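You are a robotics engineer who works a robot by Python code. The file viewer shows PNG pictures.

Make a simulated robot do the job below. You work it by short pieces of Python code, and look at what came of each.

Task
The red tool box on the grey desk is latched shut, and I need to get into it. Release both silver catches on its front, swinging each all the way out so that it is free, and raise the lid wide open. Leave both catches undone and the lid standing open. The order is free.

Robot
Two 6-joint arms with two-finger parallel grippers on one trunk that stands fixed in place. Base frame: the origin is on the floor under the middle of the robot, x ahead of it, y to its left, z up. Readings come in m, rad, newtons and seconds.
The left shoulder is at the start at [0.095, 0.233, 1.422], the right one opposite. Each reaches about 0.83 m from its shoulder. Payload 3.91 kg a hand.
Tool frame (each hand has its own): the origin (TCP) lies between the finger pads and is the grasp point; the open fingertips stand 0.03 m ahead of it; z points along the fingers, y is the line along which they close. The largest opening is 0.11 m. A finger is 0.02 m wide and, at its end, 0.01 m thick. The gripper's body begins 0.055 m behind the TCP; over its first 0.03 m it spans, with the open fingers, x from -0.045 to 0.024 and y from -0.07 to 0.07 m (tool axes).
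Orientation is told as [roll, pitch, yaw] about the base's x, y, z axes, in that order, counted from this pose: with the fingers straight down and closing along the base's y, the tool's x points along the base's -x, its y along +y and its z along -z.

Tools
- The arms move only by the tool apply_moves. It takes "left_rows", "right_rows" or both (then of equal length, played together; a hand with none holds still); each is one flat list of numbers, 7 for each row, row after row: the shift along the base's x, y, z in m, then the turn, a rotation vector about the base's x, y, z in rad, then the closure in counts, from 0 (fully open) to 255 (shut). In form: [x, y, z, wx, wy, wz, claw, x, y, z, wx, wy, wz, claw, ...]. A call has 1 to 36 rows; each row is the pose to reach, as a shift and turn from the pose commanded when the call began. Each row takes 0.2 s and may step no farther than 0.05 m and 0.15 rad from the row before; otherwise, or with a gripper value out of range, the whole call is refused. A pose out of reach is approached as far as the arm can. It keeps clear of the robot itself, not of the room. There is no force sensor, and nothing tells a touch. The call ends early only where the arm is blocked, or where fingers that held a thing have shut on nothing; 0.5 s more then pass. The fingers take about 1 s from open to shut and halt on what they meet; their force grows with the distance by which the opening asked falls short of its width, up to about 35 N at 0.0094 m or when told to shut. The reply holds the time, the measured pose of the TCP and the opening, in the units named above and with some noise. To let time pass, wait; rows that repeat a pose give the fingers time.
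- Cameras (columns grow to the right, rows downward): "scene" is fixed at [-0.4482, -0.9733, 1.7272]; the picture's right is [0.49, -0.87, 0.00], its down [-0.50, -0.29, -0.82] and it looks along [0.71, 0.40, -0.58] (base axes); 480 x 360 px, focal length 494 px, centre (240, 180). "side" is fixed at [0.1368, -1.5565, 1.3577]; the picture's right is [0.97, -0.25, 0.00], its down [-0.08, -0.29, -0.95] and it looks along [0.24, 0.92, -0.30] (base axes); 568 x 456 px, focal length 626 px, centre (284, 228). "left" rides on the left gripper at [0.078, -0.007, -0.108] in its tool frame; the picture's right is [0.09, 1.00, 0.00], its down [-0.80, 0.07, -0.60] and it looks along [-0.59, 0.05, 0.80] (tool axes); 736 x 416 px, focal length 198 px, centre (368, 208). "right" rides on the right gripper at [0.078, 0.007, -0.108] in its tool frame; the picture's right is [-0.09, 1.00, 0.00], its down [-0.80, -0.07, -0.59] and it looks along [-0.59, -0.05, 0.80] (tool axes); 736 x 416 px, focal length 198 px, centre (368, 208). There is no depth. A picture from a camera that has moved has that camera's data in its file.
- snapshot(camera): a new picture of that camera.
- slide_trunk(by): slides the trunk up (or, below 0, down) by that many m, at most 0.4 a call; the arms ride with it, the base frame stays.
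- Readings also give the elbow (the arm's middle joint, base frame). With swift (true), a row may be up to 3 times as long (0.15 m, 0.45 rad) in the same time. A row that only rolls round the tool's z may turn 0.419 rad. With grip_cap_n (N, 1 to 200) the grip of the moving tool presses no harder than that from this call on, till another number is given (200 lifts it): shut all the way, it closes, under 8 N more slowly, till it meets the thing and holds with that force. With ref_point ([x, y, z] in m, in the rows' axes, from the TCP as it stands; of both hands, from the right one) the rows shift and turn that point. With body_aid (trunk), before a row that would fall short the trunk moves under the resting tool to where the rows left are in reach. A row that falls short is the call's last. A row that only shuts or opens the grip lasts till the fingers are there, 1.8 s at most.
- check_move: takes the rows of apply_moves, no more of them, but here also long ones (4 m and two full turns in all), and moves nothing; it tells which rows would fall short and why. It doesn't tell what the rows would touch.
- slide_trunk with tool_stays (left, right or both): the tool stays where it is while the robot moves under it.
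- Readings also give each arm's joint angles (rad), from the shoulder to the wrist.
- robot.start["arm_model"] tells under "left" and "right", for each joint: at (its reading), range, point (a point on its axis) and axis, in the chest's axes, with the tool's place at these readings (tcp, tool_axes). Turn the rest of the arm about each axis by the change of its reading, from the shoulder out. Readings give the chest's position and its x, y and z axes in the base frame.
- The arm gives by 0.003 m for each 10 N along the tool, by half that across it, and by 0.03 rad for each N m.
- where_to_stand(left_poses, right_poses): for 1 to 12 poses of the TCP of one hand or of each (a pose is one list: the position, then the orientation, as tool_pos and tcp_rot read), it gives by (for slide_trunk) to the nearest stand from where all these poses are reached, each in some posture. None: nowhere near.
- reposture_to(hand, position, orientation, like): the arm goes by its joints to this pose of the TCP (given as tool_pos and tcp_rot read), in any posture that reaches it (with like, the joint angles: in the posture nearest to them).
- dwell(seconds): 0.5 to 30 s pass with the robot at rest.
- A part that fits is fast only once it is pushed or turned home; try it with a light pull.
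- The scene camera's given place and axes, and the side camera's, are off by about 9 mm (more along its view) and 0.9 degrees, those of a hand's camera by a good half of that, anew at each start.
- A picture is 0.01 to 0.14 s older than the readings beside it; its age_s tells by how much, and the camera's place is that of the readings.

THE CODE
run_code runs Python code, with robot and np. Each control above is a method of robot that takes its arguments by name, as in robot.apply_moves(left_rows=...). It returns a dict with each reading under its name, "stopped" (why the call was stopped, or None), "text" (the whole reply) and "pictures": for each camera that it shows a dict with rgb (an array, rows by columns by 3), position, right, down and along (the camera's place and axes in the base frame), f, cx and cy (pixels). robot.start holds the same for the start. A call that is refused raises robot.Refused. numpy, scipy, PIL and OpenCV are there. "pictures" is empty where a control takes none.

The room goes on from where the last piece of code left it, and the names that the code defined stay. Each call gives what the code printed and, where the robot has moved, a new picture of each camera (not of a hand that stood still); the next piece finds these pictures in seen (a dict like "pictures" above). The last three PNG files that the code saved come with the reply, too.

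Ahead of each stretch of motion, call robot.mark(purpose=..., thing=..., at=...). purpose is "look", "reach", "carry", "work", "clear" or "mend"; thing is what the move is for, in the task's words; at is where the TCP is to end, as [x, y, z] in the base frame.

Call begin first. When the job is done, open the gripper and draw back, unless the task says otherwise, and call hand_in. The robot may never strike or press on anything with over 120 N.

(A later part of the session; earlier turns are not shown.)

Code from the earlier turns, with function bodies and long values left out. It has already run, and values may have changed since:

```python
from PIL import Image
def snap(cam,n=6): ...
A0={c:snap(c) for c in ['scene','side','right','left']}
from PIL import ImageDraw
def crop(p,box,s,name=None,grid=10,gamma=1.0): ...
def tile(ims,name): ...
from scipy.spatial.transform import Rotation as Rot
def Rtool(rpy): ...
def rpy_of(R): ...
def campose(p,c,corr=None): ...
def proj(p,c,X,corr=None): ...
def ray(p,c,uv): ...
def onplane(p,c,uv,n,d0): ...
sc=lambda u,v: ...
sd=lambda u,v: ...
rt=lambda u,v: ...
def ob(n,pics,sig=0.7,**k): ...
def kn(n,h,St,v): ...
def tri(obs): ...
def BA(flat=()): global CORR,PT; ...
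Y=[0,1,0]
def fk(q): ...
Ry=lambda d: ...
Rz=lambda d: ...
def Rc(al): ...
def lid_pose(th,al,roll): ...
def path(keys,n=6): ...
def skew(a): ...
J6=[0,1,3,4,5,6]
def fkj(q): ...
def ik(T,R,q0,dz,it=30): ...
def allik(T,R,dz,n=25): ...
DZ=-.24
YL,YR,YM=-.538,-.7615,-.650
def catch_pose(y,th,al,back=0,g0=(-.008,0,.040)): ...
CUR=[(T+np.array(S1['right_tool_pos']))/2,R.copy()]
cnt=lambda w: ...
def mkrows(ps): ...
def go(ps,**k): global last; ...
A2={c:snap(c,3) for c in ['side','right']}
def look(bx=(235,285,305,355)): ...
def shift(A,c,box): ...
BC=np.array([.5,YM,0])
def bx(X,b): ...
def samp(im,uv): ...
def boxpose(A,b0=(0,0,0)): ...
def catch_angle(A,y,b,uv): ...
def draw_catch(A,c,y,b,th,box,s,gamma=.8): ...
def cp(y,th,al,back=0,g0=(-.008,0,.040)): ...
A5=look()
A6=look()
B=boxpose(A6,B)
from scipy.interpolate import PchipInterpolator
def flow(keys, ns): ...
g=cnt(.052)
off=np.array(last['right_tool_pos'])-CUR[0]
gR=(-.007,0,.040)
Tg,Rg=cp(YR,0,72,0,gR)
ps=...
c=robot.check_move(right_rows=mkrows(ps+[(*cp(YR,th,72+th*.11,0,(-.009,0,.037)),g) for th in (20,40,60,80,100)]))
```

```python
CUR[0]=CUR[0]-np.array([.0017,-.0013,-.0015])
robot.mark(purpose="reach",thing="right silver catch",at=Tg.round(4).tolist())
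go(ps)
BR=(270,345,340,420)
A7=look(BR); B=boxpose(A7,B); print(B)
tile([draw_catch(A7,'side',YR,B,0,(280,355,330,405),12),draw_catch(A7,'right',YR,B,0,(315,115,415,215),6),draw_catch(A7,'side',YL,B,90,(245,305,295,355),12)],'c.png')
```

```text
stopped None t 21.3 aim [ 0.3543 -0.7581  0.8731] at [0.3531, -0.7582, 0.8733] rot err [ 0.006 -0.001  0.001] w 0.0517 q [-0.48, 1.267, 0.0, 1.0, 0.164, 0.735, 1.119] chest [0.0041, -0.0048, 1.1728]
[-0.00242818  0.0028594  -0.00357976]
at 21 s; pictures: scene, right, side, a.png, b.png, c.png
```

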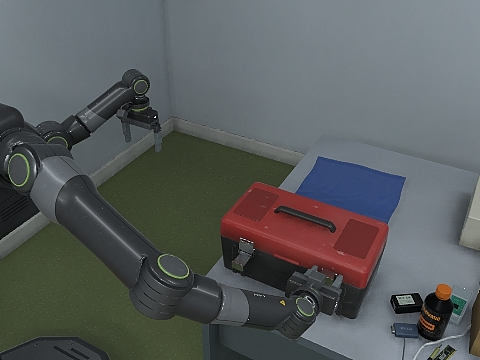

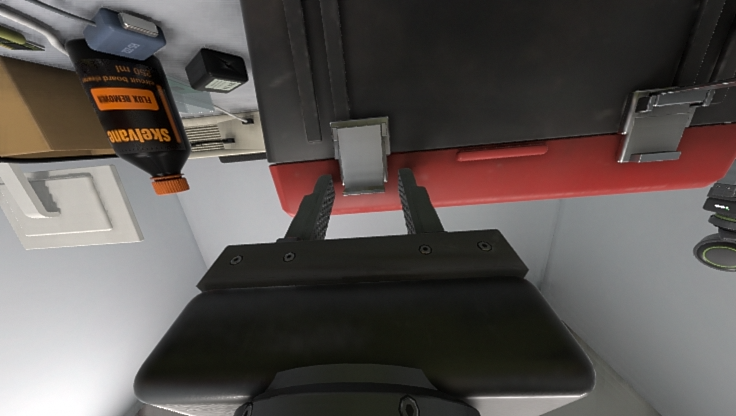

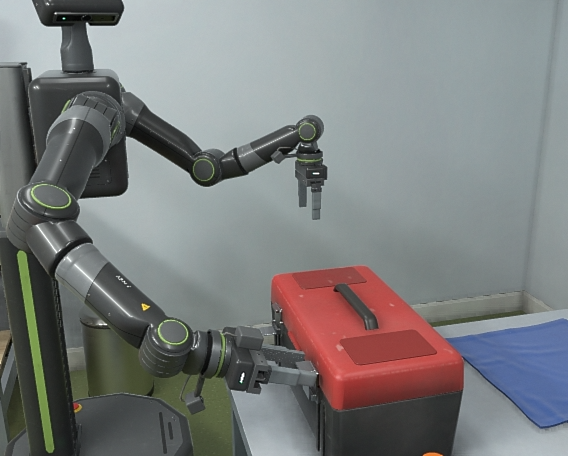

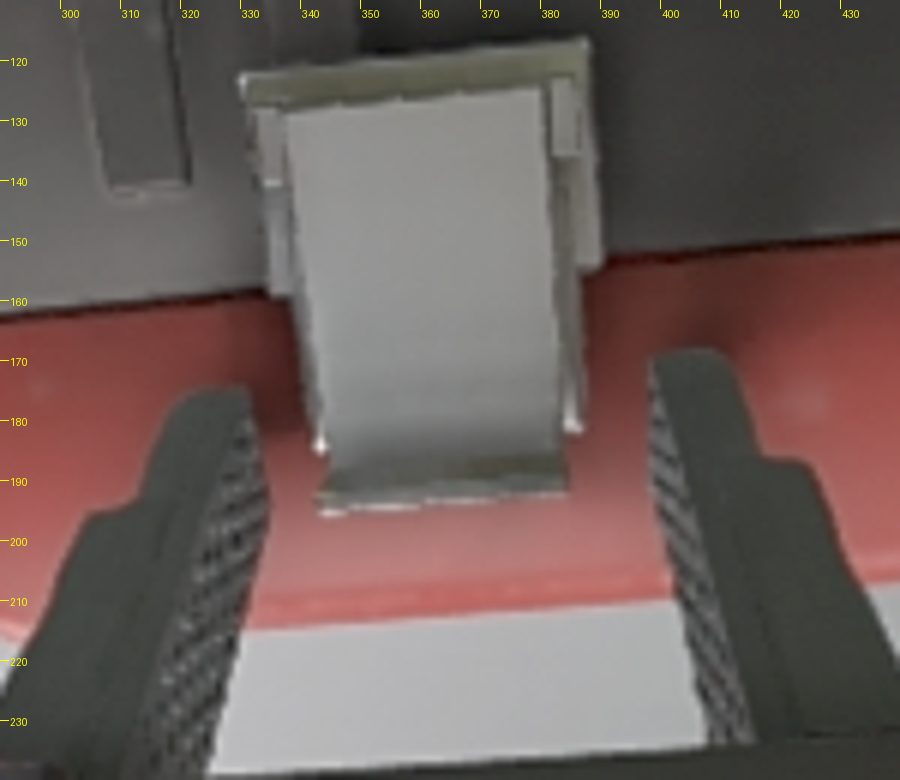

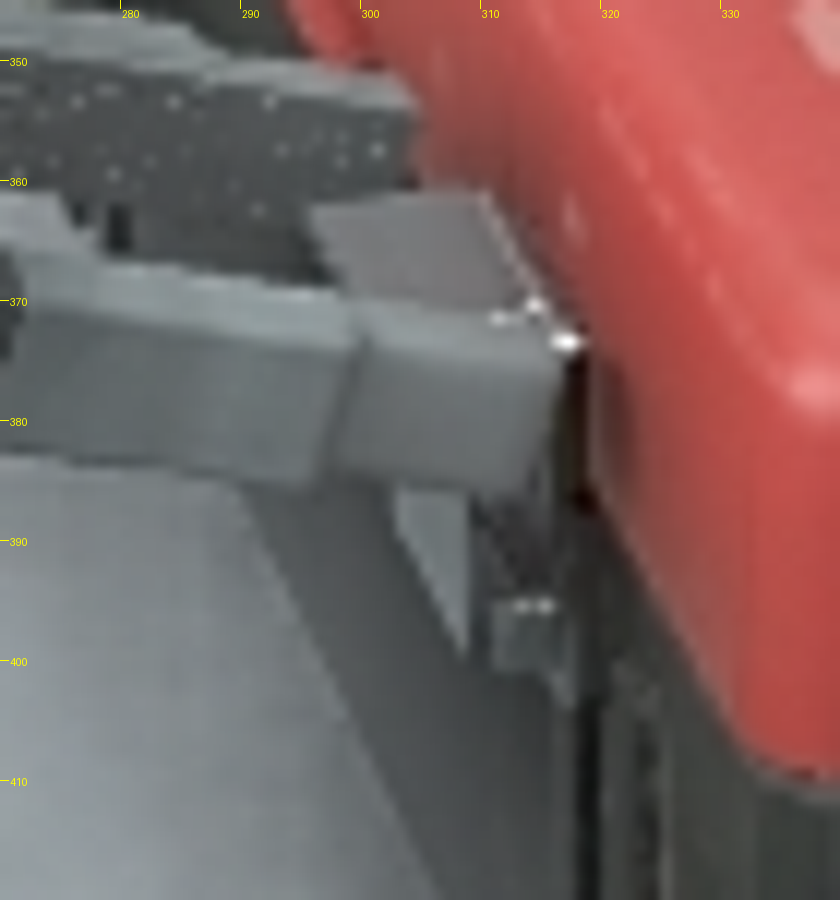

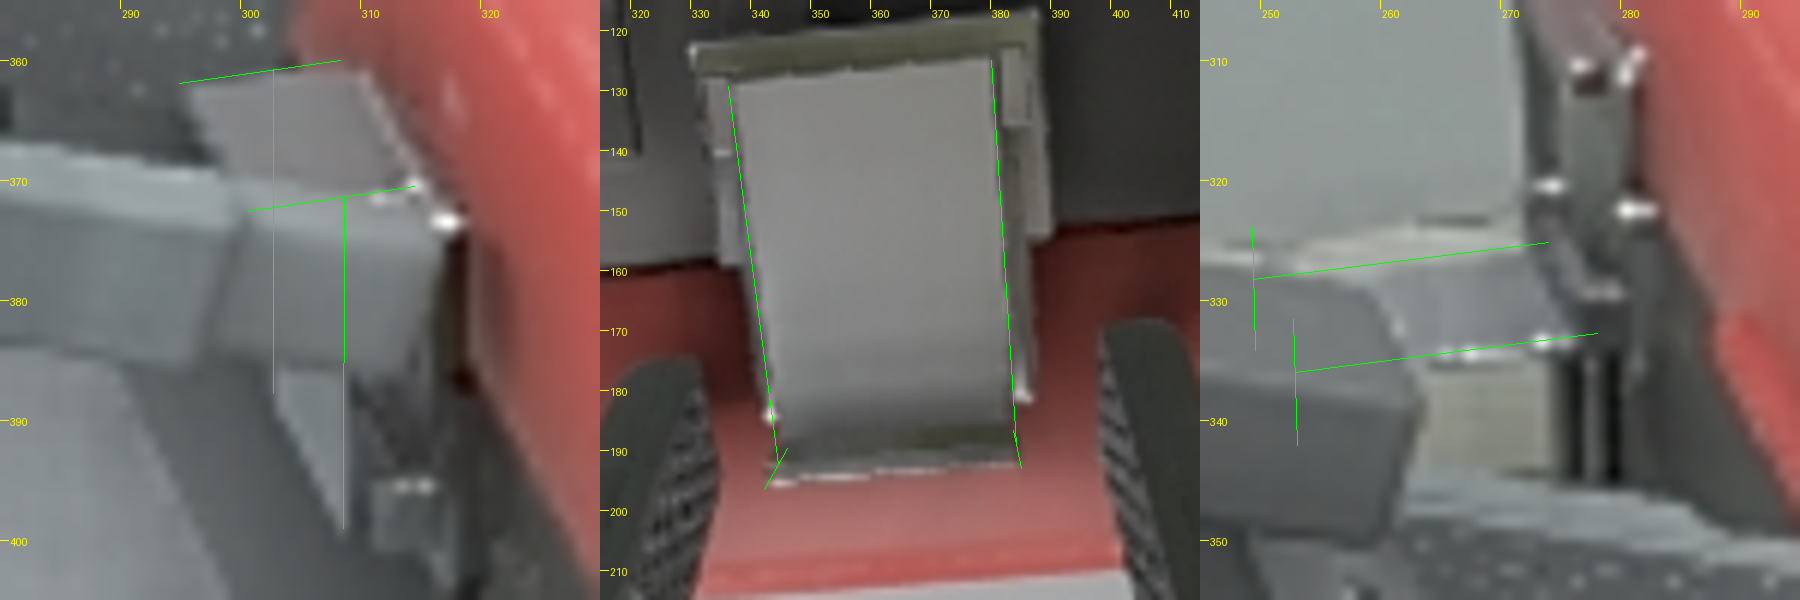

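```python
YRg=YR-.0013
Tg,Rg=cp(YRg,0,72,-.001,gR)
go([(Tg,Rg,cnt(.046)),(Tg,Rg,255)],grip_cap_n=14)
if .028<last['right_width']<.034:
    ps=[(*cp(YRg,th,72+th*.14,0,(-.007,0,.0385)),255) for th in (3,8,15,23,31,39,45)]
    robot.mark(purpose="work",thing="right silver catch",at=ps[-1][0].round(4).tolist())
    go(ps)
A8=look(BR); B=boxpose(A8,B); print(B)
tile([draw_catch(A8,'side',YR,B,35,(280,355,330,405),12),draw_catch(A8,'right',YR,B,35,(315,115,415,215),6)],'c.png')
```

```text
stopped None t 23.0 aim [ 0.3552 -0.7594  0.8728] at [0.3546, -0.7589, 0.8727] rot err [ 0.003 -0.     0.004] w 0.0321 q [-0.471, 1.265, 0.0, 0.993, 0.154, 0.738, 1.126] chest [0.0043, -0.0047, 1.1727]
stopped None t 24.9 aim [ 0.3285 -0.7593  0.8529] at [0.3277, -0.7587, 0.8557] rot err [ 0.001 -0.003  0.   ] w 0.0321 q [-0.454, 1.173, 0.0, 0.899, 0.234, 0.88, 0.993] chest [0.0027, -0.0029, 1.173]
[-0.0036548   0.00269181 -0.00754345]
at 25 s; pictures: scene, right, side, a.png, b.png, c.png
```

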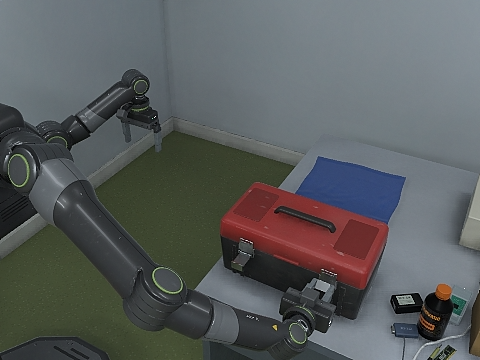

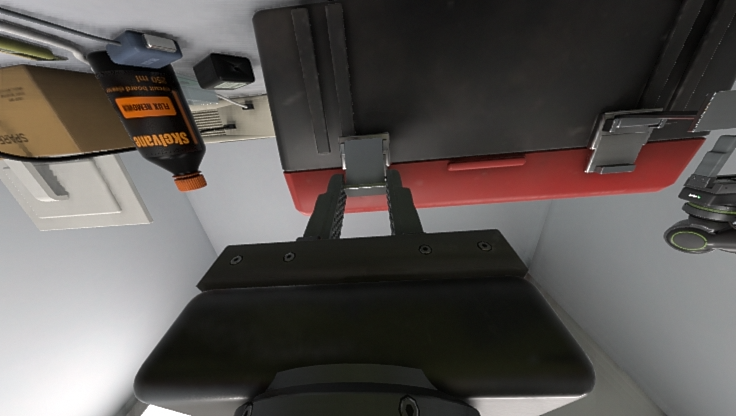

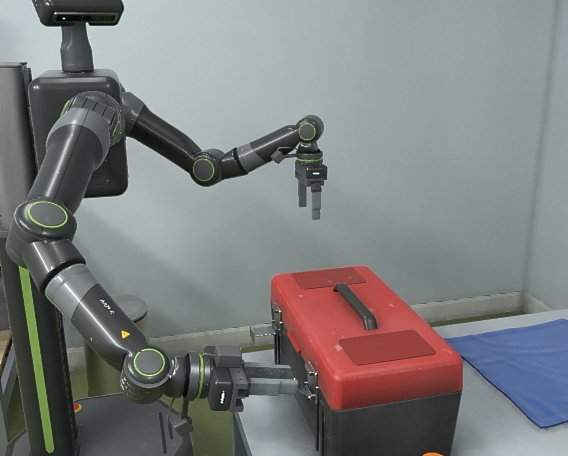

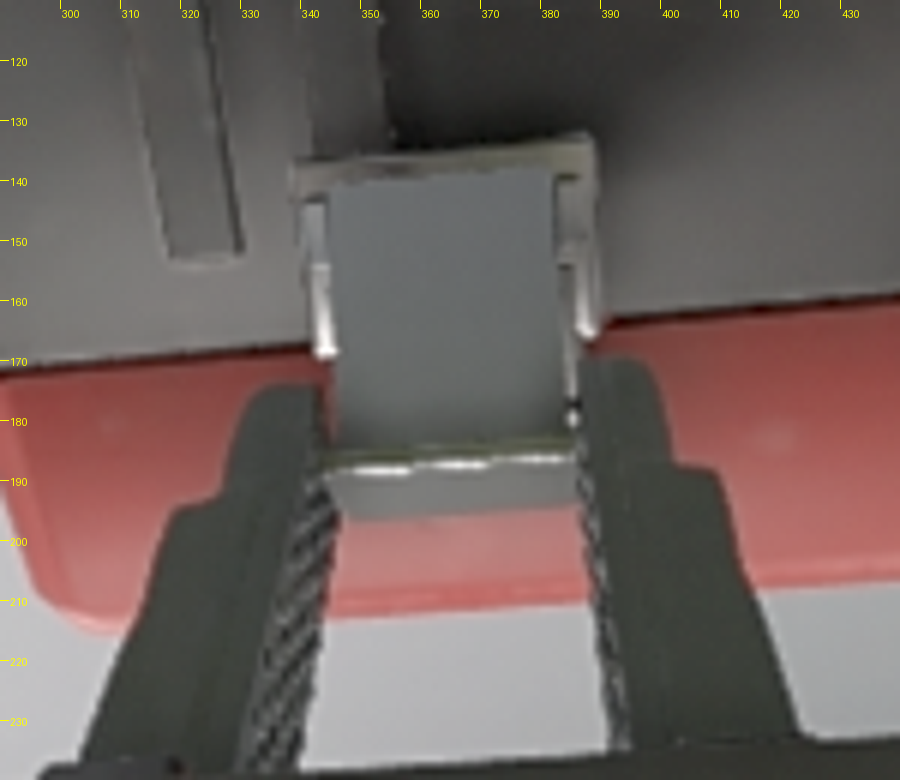

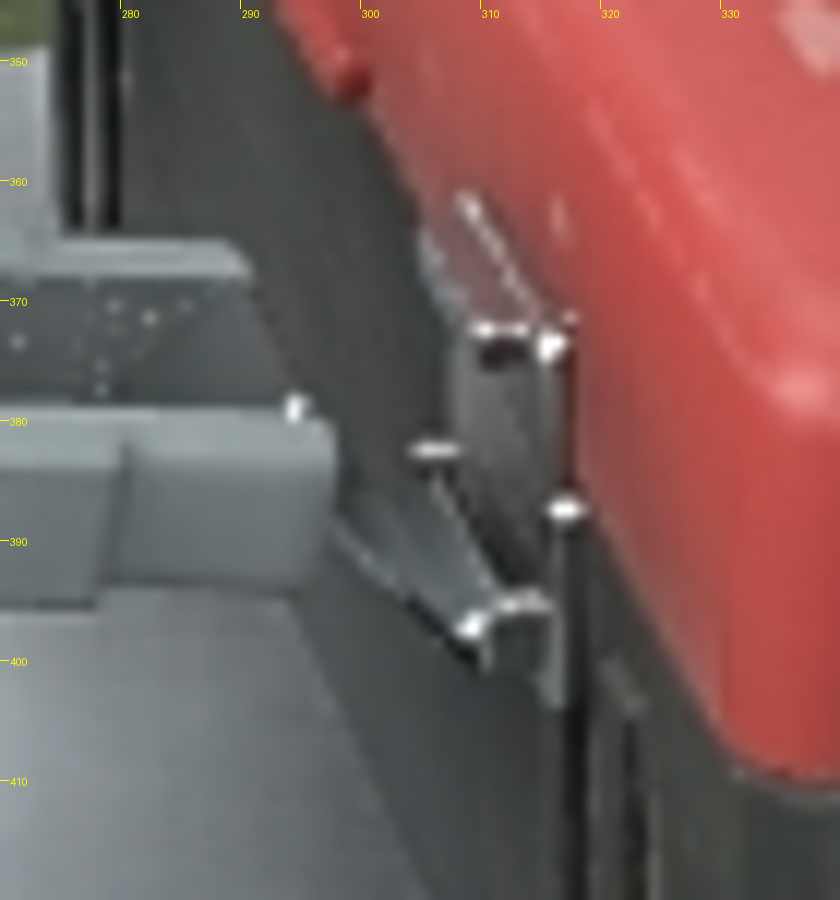

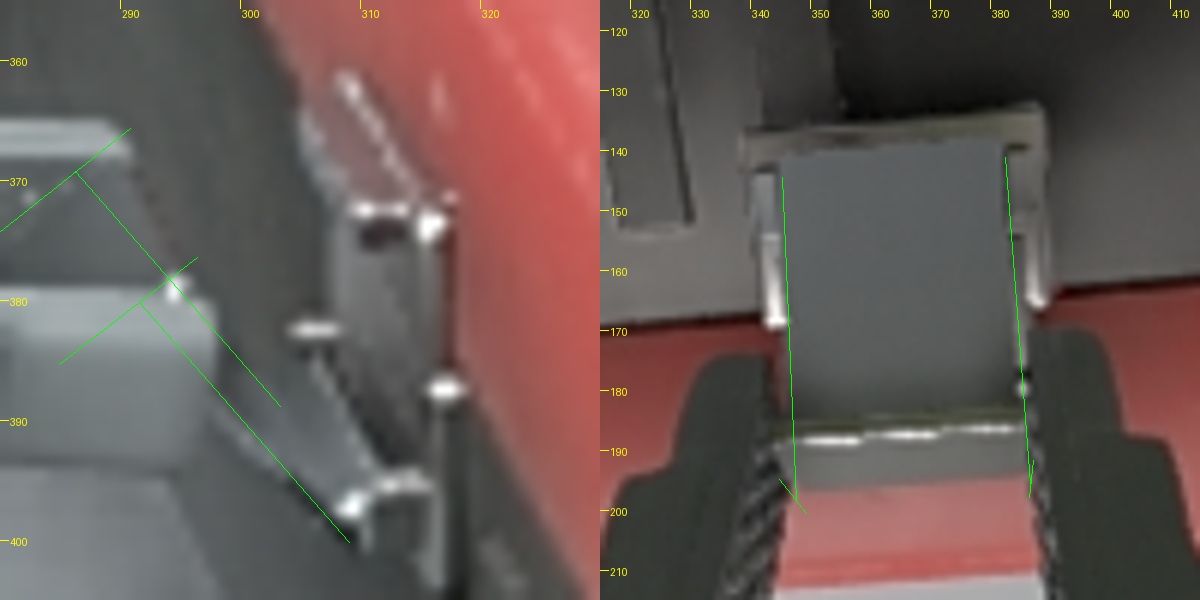

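```python
ps=[(*cp(YRg,th,72+min(th,90)*.14,0,(-.007,0,.0385+max(0,th-85)*.00008)),255) for th in (53,62,71,80,88,95,101)]
print(robot.check_move(right_rows=mkrows(ps))['text'])
robot.mark(purpose="work",thing="right silver catch",at=ps[-1][0].round(4).tolist())
go(ps,grip_cap_n=6)
A9=look((255,365,335,440)); B=boxpose(A9,B); print(B)
tile([draw_catch(A9,'side',YR,B,90,(270,375,320,425),12),draw_catch(A9,'right',YR,B,90,(315,125,415,225),6),draw_catch(A9,'side',YL,B,90,(245,305,295,355),12)],'c.png')
```

```text
every row is in reach
stopped None t 26.7 aim [ 0.3209 -0.7588  0.8137] at [0.3184, -0.7591, 0.8157] rot err [ 0.     0.003 -0.001] w 0.0321 q [-0.269, 1.028, 0.0, 0.616, 0.126, 1.096, 0.958] chest [0.0022, -0.0031, 1.173]
[-0.00389711  0.00269129 -0.00764084]
at 27 s; pictures: scene, right, side, a.png, b.png, c.png
```

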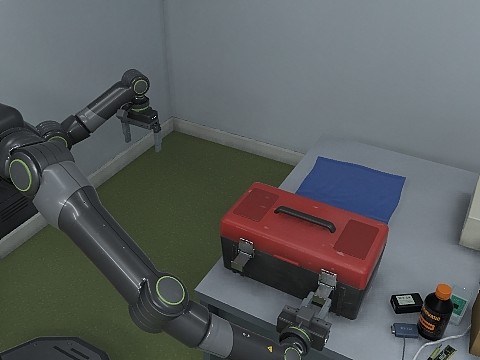

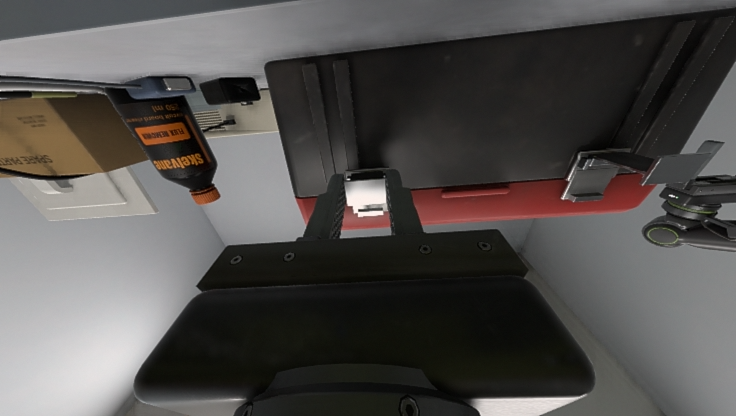

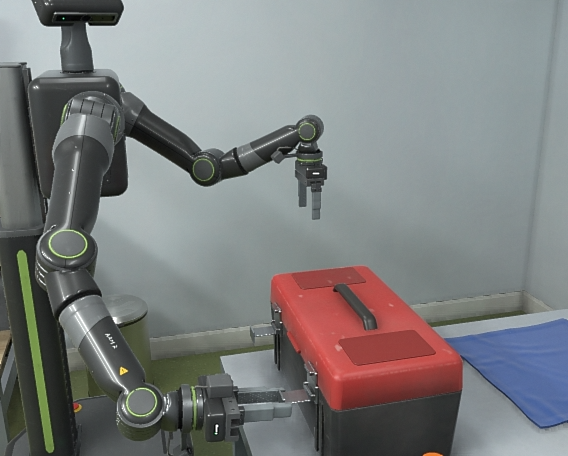

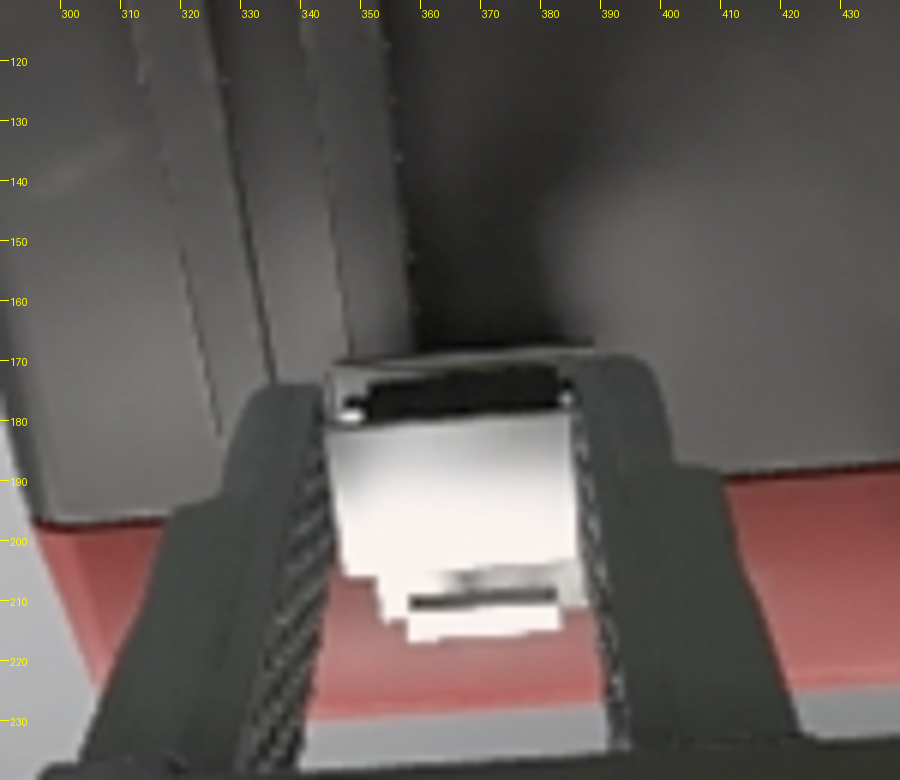

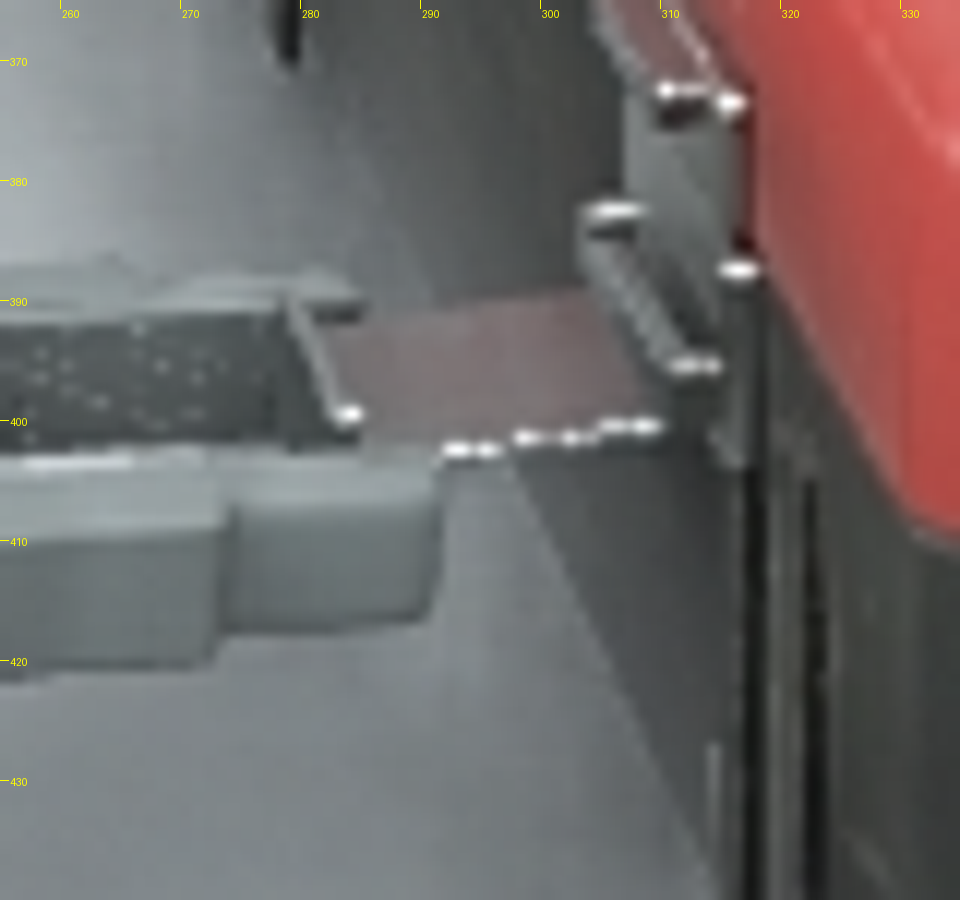

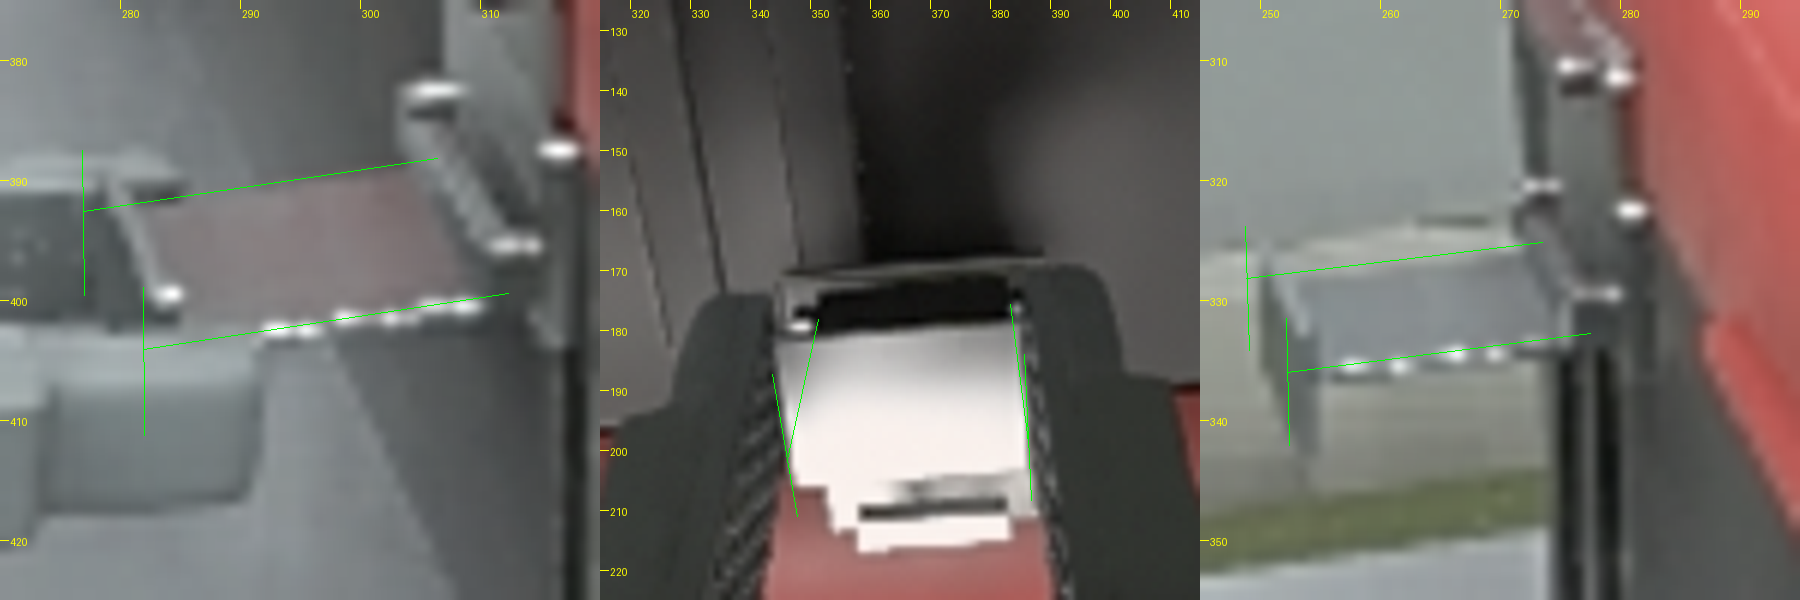

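```python
B7=np.array([-0.00242818,0.0028594,-0.00357976]); Z=np.zeros(3)
def draw(A,c,segs,b,box,s,gamma=.7):
    im=crop(A[c],box,s,gamma=gamma); d=ImageDraw.Draw(im)
    for sg in segs:
        uv=[tuple((proj(A[c],c,bx(p,b))-box[:2])*s) for p in sg]; d.line(uv,fill=(0,255,0))
    return im
def lipsegs(x0=.390,x1=.397,z0=.848,z1=.854):
    return [[(x1,y,z0),(x0,y,z0),(x0,y,z1),(x1,y,z1)] for y in (YM-.035,YM+.035)]+[[(x1,YM-.06,.8455),(x1,YM-.04,.8455)],[(x1,YM+.06,.8455),(x1,YM+.04,.8455)]]
def vtile(ims,name):
    W=max(i.width for i in ims); H=sum(i.height for i in ims)
    o=Image.new('RGB',(W,H)); y=0
    for i in ims: o.paste(i,(0,y)); y+=i.height
    o.save(name)
vtile([draw(A7,'right',lipsegs(),B7,(440,130,570,175),10),draw(A2,'right',lipsegs(),Z,(170,155,300,195),10)],'a.png')
tile([draw(A0,'right',lipsegs(),Z,(260,125,315,150),16),draw(A0,'side',lipsegs(),Z,(280,325,315,360),16)],'b.png')
crop(A7['right'],(600,70,736,180),9,'c.png',gamma=.7)
```

```text
at 27 s; pictures: a.png, b.png, c.png
```

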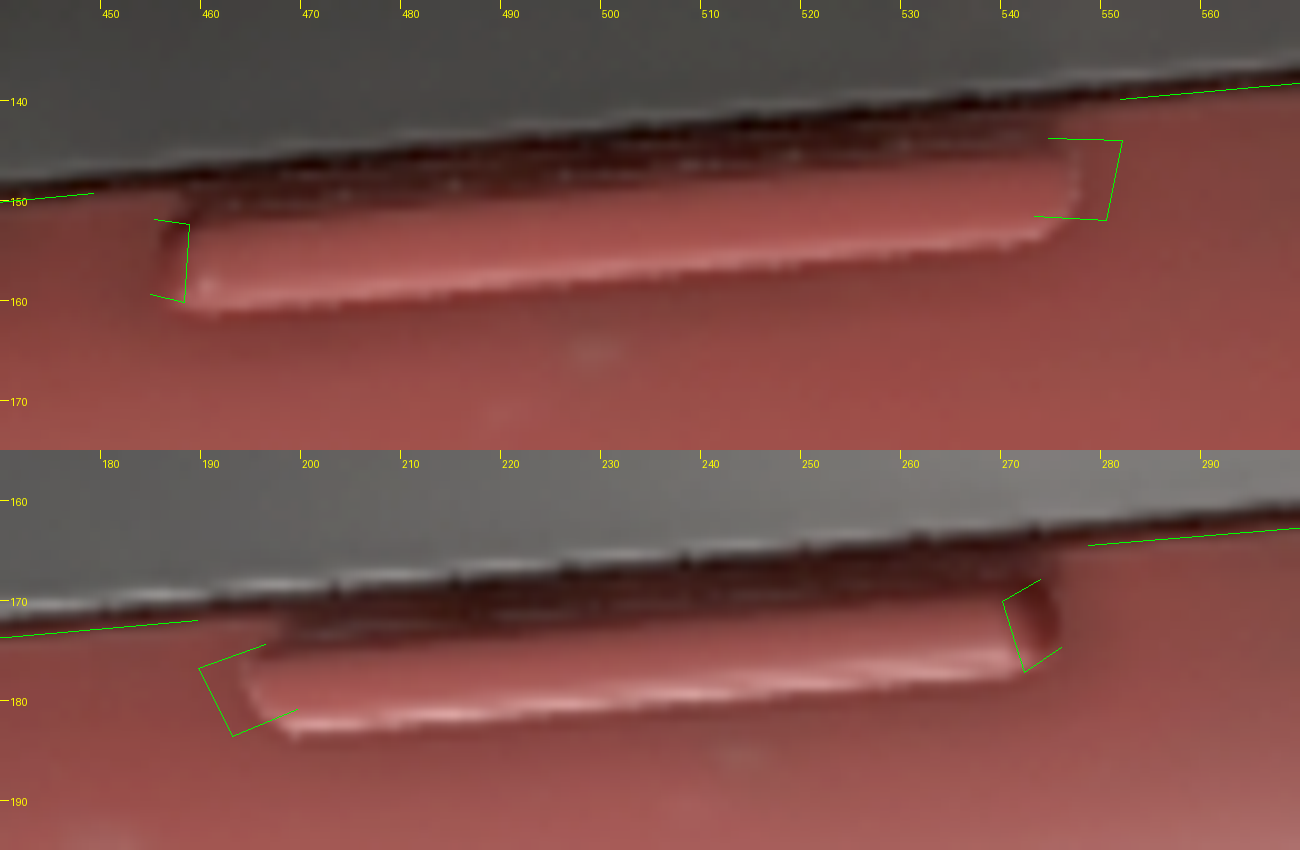

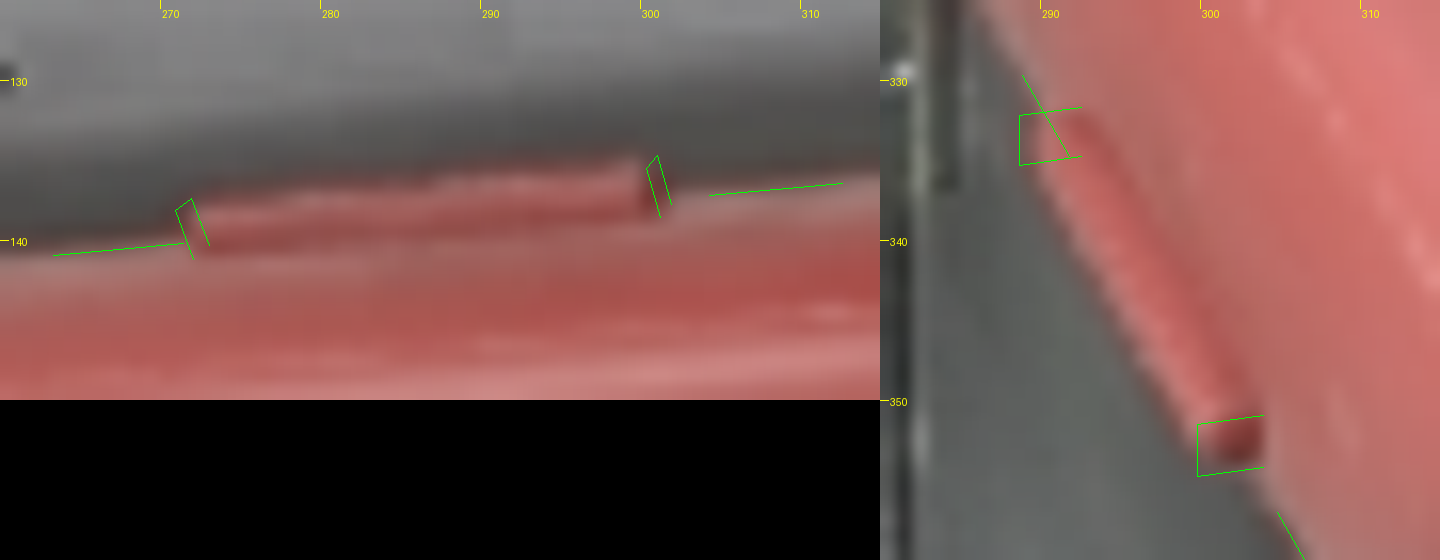

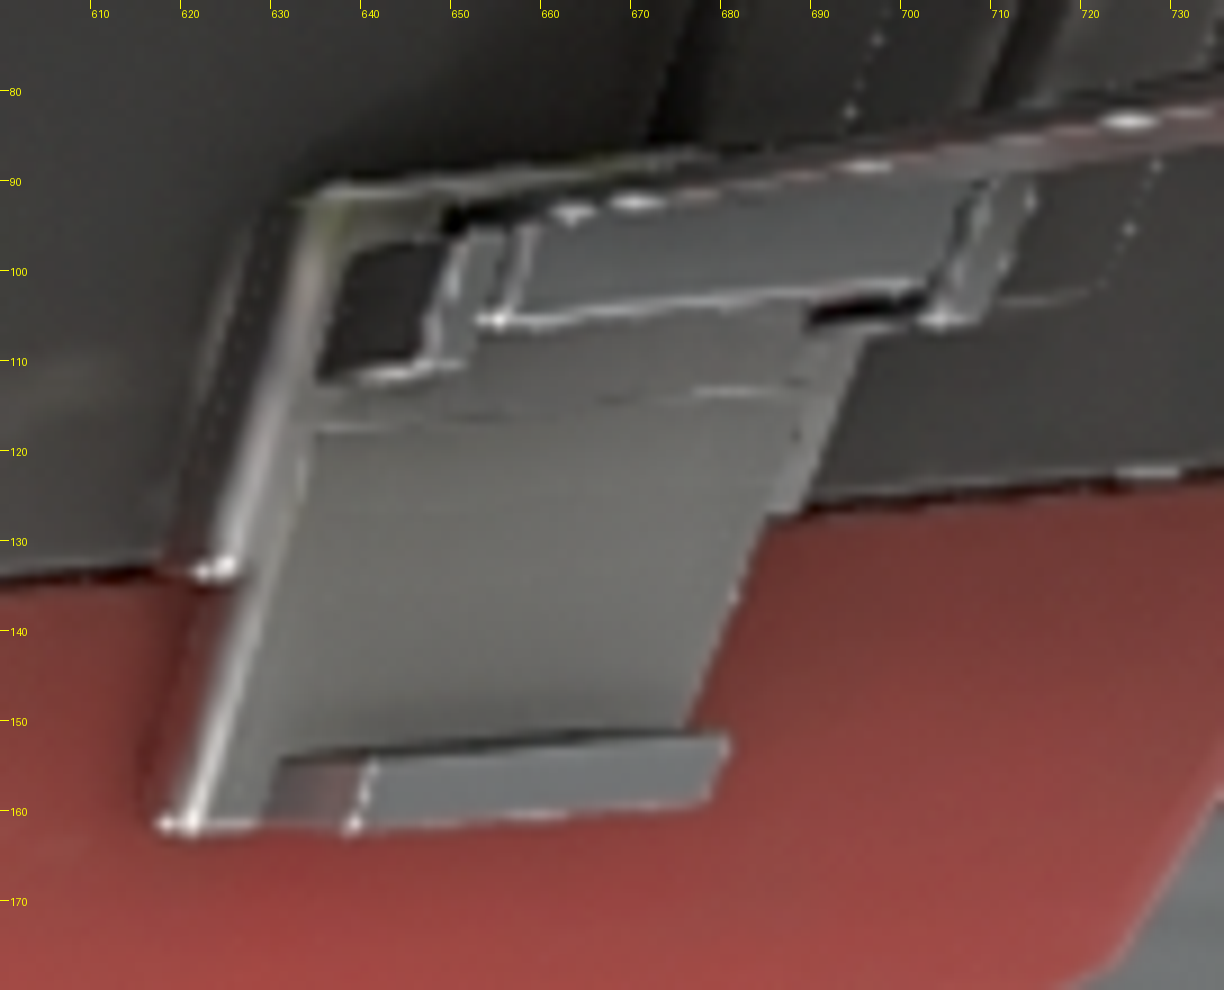

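```python
def ib(X,b): return (np.array(X)-BC-[b[0],b[1],0])@Rz(np.degrees(b[2]))+BC
B9=B.copy()
print('L top -y',ib(tri([(A7['right'],'right',(639,162.2)),(A7['side'],'side',(275.3,310.2))]),B7).round(4))
print('L bot -y',ib(tri([(A7['right'],'right',(641.3,153.7)),(A7['side'],'side',(275.3,313))]),B7).round(4))
print('R top -y',ib(tri([(A9['right'],'right',(358,217)),(A9['side'],'side',(309.8,372.3))]),B9).round(4))
print('R bot -y',ib(tri([(A9['right'],'right',(358,211.4)),(A9['side'],'side',(309.8,375.8))]),B9).round(4))
print('R bot +y',ib(tri([(A9['right'],'right',(383,209.8)),(A9['side'],'side',(305,367.5))]),B9).round(4))
for uv in [(641.3,153.7),(631,154.3)]: print(ib(onplane(A7['right'],'right',uv,Y,YL-.012+.003),B7).round(4))
for uv in [(634,117.7),(621.3,162),(617.5,161.5)]: print(ib(onplane(A7['right'],'right',uv,Y,YL-.018+.003),B7).round(4))
def lidsegs(ph,H=(.603,.846),xb=.603):
    h=np.array([H[0],0,H[1]]); f=lambda p:h+Ry(ph)@(np.array(p)-h)
    y0,y1=YM-.203,YM+.203
    sg=[[(.397,y,.8455),(xb,y,.8455),(xb,y,.901),(.397,y,.901),(.397,y,.8455)] for y in (y0,y1)]
    sg+=[[(x,y0,z),(x,y1,z)] for x in (.397,xb) for z in (.8455,.901)]
    sg+=[[(.393,y,.860),(.385,y,.860),(.385,y,.866),(.393,y,.866)] for y in (YR-.012,YR+.012,YL-.012,YL+.012)]
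    return [[f(p) for p in s] for s in sg]
draw(A9,'side',lidsegs(0),B9,(250,250,480,456),5,.9).save('a.png')
draw(A0,'left',[[(.603,-.447,.8455),(.5,-.447,.8455)],[(.603,-.447,.8455),(.603,-.447,.901),(.603,-.6,.901)],[(.603,-.447,.8455),(.603,-.6,.8455)]],Z,(0,0,220,120),6).save('b.png')
```

```text
L top -y [ 0.3847 -0.5531  0.8668]
L bot -y [ 0.3849 -0.5529  0.8608]
R top -y [ 0.3858 -0.7755  0.8665]
R bot -y [ 0.3862 -0.7746  0.8597]
R bot +y [ 0.3861 -0.7477  0.8592]
[ 0.3877 -0.5503  0.8608]
[ 0.3938 -0.5502  0.8617]
[ 0.3941 -0.5562  0.8346]
[ 0.3934 -0.5562  0.8671]
[ 0.396  -0.5562  0.8669]
at 27 s; pictures: a.png, b.png
```

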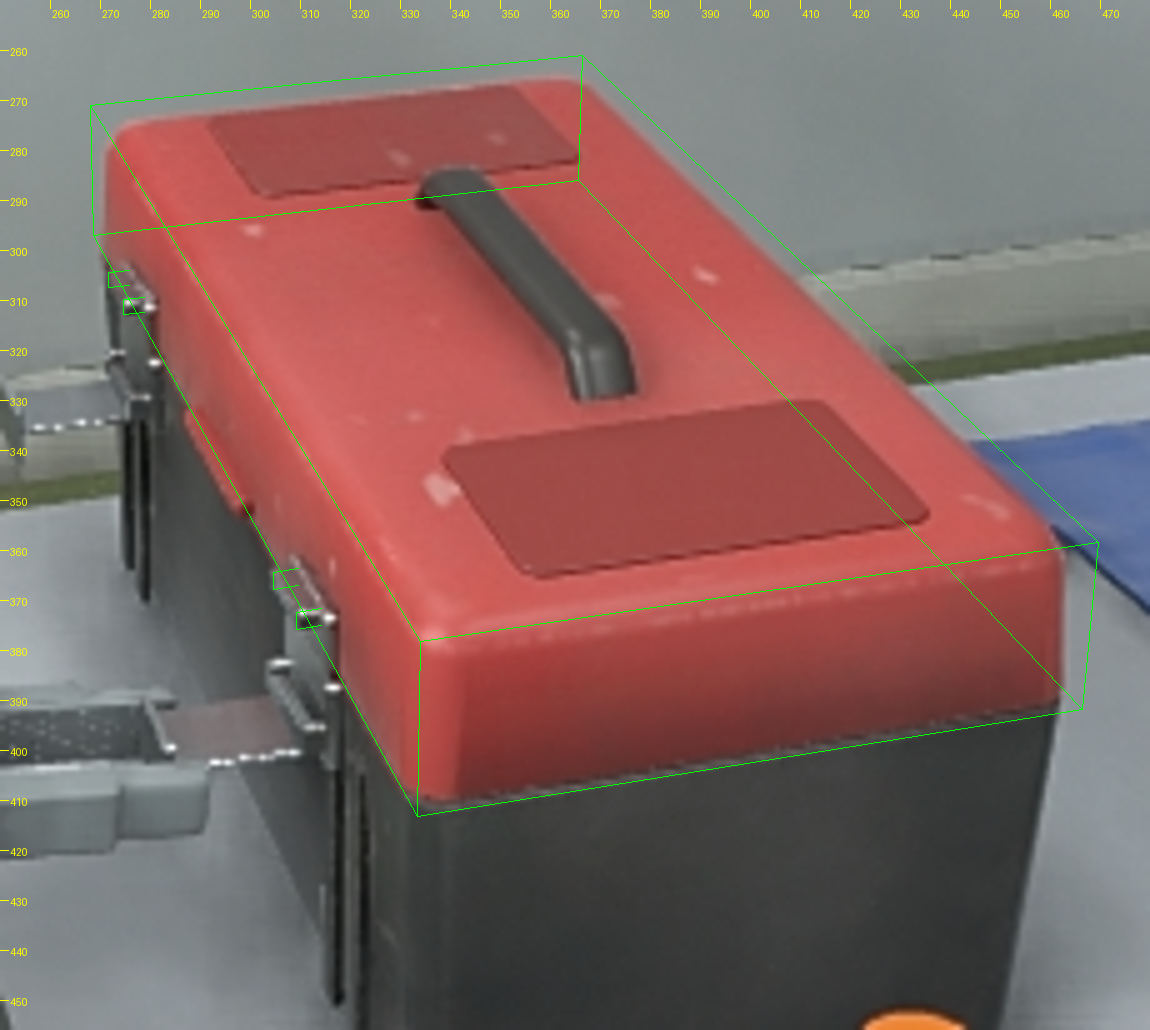

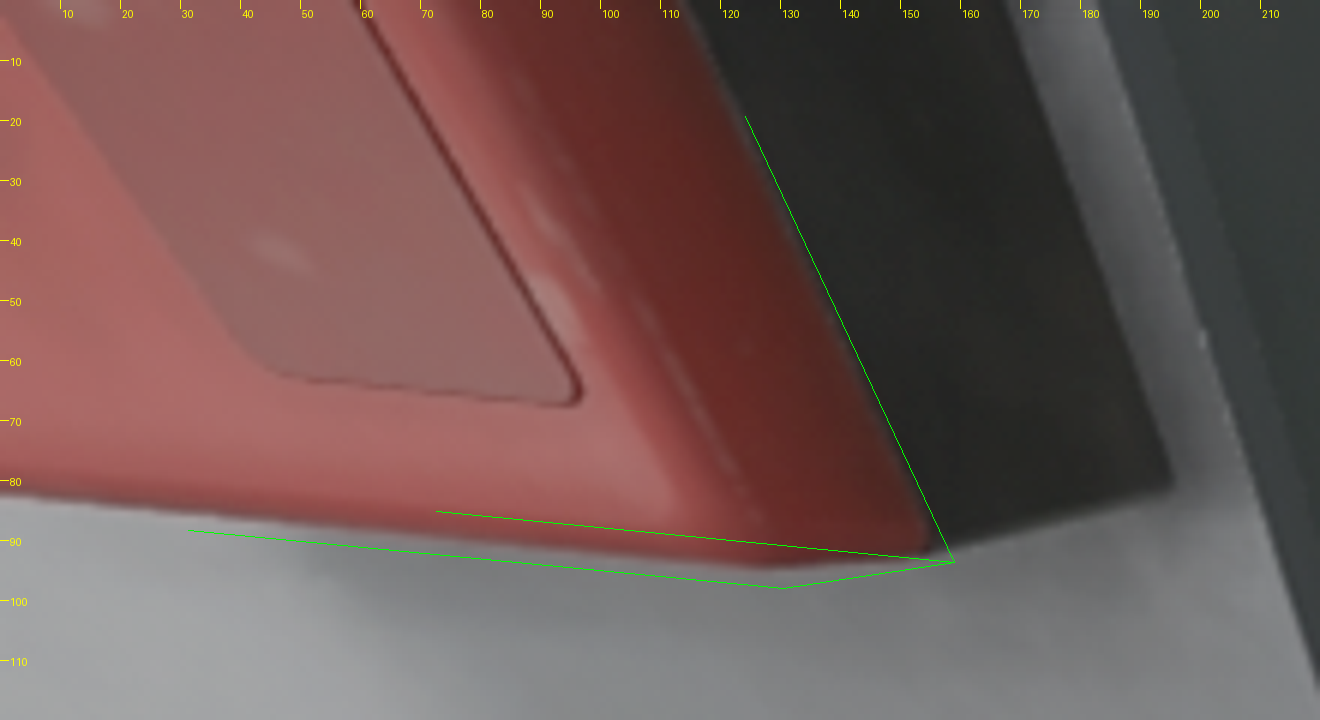

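```python
HL=np.array([.606,0,.845])
def lp(ph,p,w,ux=.3925,uz=.8595,yaw=0,y=YR):
    U=HL+Ry(ph)@(np.array([ux,y,uz])-HL); U=bx(U,B)
    R=Rz(np.degrees(B[2])+yaw)@Rc(90-p)@Rz(-90)
    return U-R@np.array([0,-(w/2+.010),.03]),R,(cnt(w) if w>0 else 255)
q=np.array(last['right_joint angles'])
keys=[(CUR[0],CUR[1]),lp(0,12,0,.33,.862)[:2],lp(0,12,0,uz=.8545)[:2]]+[lp(ph,p,.03,yaw=yw)[:2] for ph,p,yw in [(15,12,0),(30,8,0),(45,0,0),(62,-8,0),(80,0,0),(90,8,0),(100,12,-10),(110,20,-20),(120,25,-30)]]
for i,(T_,R_) in enumerate(path(keys)):
    q,e=ik(T_,R_,q,DZ)
    if i%6==5: print(i//6,T_.round(3),q[J6].round(2),round(e,4))
for ph,p in [(62,-8),(90,0),(100,5),(105,10),(110,15)]:
    for yw in (0,-10,-20):
        T_,R_,_=lp(ph,p,.008,yaw=yw); q,e=ik(T_,R_,[.5,1.3,0,.6,-1.2,.7,.8],DZ,80); print(ph,p,yw,q[J6].round(2),round(e,4))
```

```text
0 [ 0.294 -0.757  0.858] [-0.54  1.18  0.91  0.29  0.92 -0.61] 0.0
1 [ 0.356 -0.758  0.851] [-0.32  1.13  0.82  0.08  0.86 -0.5 ] 0.0
2 [ 0.364 -0.758  0.896] [-0.44  1.25  0.97  0.24  0.77 -0.51] 0.0
3 [ 0.39  -0.758  0.944] [-0.45  1.33  1.03  0.38  0.75 -0.55] 0.0001
4 [ 0.431 -0.758  0.981] [-0.3   1.31  1.    0.39  0.75 -0.56] 0.0001
5 [ 0.488 -0.759  1.011] [-0.03  1.23  0.86  0.22  0.77 -0.5 ] 0.0
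6 [ 0.548 -0.759  1.033] [ 0.22  1.22  0.77 -0.29  0.68 -0.13] 0.0
7 [ 0.583 -0.759  1.038] [ 0.41  1.2   0.67 -0.74  0.72  0.16] 0.0
8 [ 0.619 -0.754  1.035] [ 0.46  1.15  0.79 -1.19  0.49  0.58] 0.0
9 [ 0.653 -0.747  1.027] [ 0.61  1.07  0.79 -1.96  0.52  1.23] 0.0
10 [ 0.688 -0.741  1.013] [ 0.79  0.96  0.64 -2.45  0.57  1.57] 0.0
62 -8 0 [-0.05  1.26  0.9   0.26  0.75 -0.51] 0.0
62 -8 -10 [-0.18  1.29  1.12  0.73  0.51 -0.93] 0.0
62 -8 -20 [-0.22  1.29  1.28  1.4   0.42 -1.59] 0.0
90 0 0 [ 0.43  1.16  0.61 -0.51  0.74 -0.06] 0.0001
90 0 -10 [ 0.27  1.18  0.91 -0.43  0.36 -0.03] 0.0
90 0 -20 [ 0.21  1.17  1.08 -0.76  0.04  0.32] 0.0001
100 5 0 [ 0.71  1.11  0.34 -0.83  0.85 -0.01] 0.0
100 5 -10 [ 0.46  1.13  0.76 -0.89  0.44  0.28] 0.0
100 5 -20 [ 0.39  1.11  0.96 -1.62  0.19  1.06] 0.0
105 10 0 [ 0.8   1.09  0.27 -1.01  0.87  0.07] 0.0402
105 10 -10 [ 0.57  1.1   0.67 -1.16  0.51  0.45] 0.0
105 10 -20 [ 0.49  1.09  0.88 -1.79  0.31  1.15] 0.0
110 15 0 [ 1.    1.07  0.04 -1.2   0.94  0.04] 0.0406
110 15 -10 [ 0.71  1.08  0.53 -1.35  0.6   0.51] 0.0
110 15 -20 [ 0.6   1.06  0.78 -1.87  0.42  1.15] 0.0
at 27 s; pictures: none, as the robot has not moved
```

```python
robot.mark(purpose="clear",thing="right silver catch",at=CUR[0].round(4).tolist())
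g=cnt(.046)
go([(CUR[0],CUR[1],g)])
Te,Re,_=lp(0,12,0,.390,.855)
Ra=lambda al,ro:Rz(np.degrees(B[2]))@Rc(al)@Rz(ro)
ps=flow([(np.array([.300,-.7585,.838]),Ra(82,-4),g),(np.array([.298,-.758,.858]),Ra(80,-32),cnt(.02)),(np.array([.318,-.758,.860]),Ra(78,-82),255),(Te-Re[:,2]*.018,Re,255),(Te,Re,255)],[2,2,3,2,3])
for p in ps: print(p[0].round(3),round(p[2]))
try: print(robot.check_move(right_rows=mkrows(ps))['text'])
except Exception as e: print(e)
steps=[Rot.from_matrix(b[1]@a[1].T).magnitude() for a,b in zip(ps[:-1],ps[1:])]; print(np.round(steps,2))
```

```text
stopped None t 27.8 aim [ 0.3209 -0.7588  0.8137] at [0.3211, -0.7579, 0.8149] rot err [ 0.001  0.002 -0.001] w 0.0458 q [-0.272, 1.03, 0.0, 0.627, 0.129, 1.089, 0.956] chest [0.0042, -0.0038, 1.1724]
[ 0.307 -0.759  0.826] 148
[ 0.3   -0.758  0.838] 148
[ 0.299 -0.758  0.85 ] 173
[ 0.298 -0.758  0.858] 209
[ 0.301 -0.758  0.859] 230
[ 0.309 -0.758  0.86 ] 248
[ 0.318 -0.758  0.86 ] 255
[ 0.327 -0.758  0.858] 255
[ 0.336 -0.758  0.855] 255
[ 0.343 -0.758  0.854] 255
[ 0.349 -0.758  0.852] 255
[ 0.354 -0.758  0.851] 255
every row is in reach
[0.05 0.19 0.3  0.32 0.34 0.22 0.1  0.04 0.   0.   0.  ]
at 28 s; pictures: scene, right, side
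```

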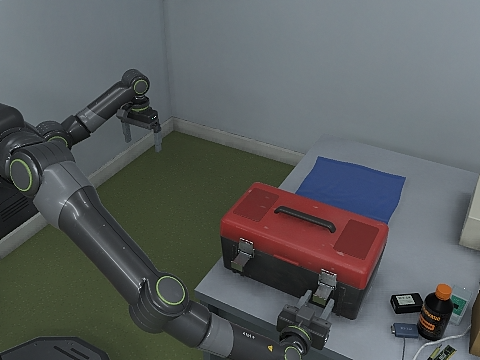

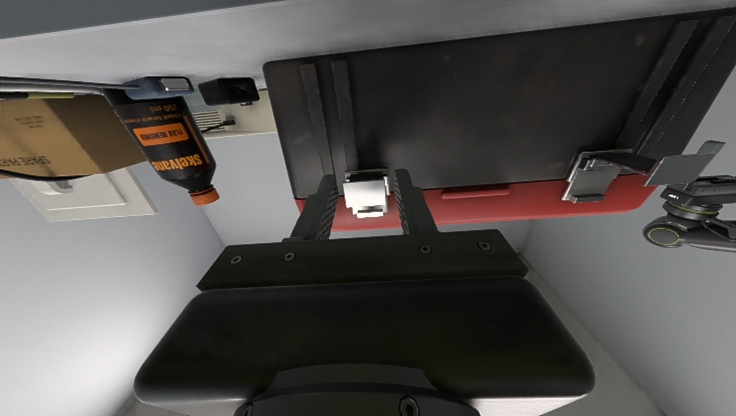

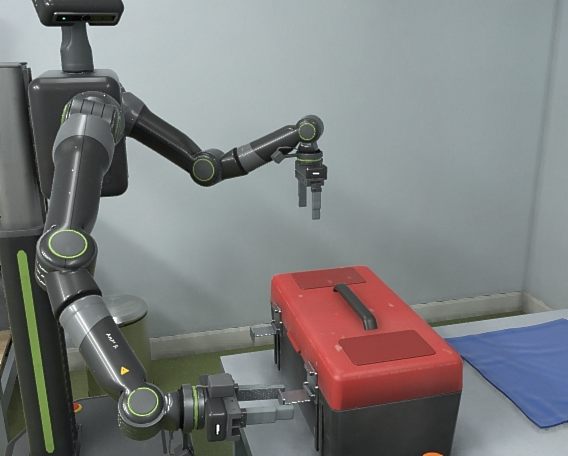

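```python
ps=flow([(np.array([.301,-.7585,.838]),Re,g),(np.array([.302,-.758,.859]),Re,cnt(.008)),(np.array([.318,-.758,.860]),Re,255),(Te-Re[:,2]*.016,Re,255),(Te,Re,255)],[2,3,3,3,3])
rolls=[-2,-8,-16,-24.3,-32.6,-41,-49.3,-57.6,-66,-74.3,-82.5,-88.5,-90,-90]
ps=[(p[0],Ra(84.6-6.6*min(1,(i+1)/11),ro),p[2]) for i,(p,ro) in enumerate(zip(ps,rolls))]
robot.mark(purpose="reach",thing="lid of the tool box",at=Te.round(4).tolist())
go(ps,grip_cap_n=15)
def fingersegs():
    T_=np.array(last['right_tool_pos']);R_=Rtool(last['right_tcp_rot']);w=last['right_width']
    return [[ib(T_+R_@np.array([.01,s*(w/2+a),z]),B) for a,z in [(0,0),(0,.03),(.01,.03),(.01,0)]] for s in (1,-1)]
def look2(ph,H=None):
    A={c:snap(c,3) for c in ['side','right','scene']}
    H=H or (HL[0],HL[2])
    tip=np.array(last['right_tool_pos'])+Rtool(last['right_tcp_rot'])[:,2]*.03
    u,v=proj(A['side'],'side',tip).astype(int)
    box=(u-35,v-30,u+25,v+30)
    tile([crop(A['side'],box,12,gamma=.8),draw(A,'side',lidsegs(ph,H)+fingersegs(),B,box,12,.8)],'a.png')
    box=(310,120,430,240)
    tile([crop(A['right'],box,6,gamma=.7),draw(A,'right',lidsegs(ph,H)[-4:]+fingersegs(),B,box,6,.7)],'b.png')
    return A
A10=look2(0); B=boxpose(A10,B); print(B)
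```

```text
stopped None t 31.2 aim [ 0.3538 -0.7577  0.8515] at [0.3523, -0.758, 0.8526] rot err [ 0.001  0.    -0.003] w 0.0 q [-0.384, 1.161, 0.0, 0.892, 0.159, 0.831, -0.538] chest [0.0042, -0.004, 1.1724]
[-0.00388806  0.00269144 -0.00764224]
at 31 s; pictures: scene, right, side, a.png, b.png
```

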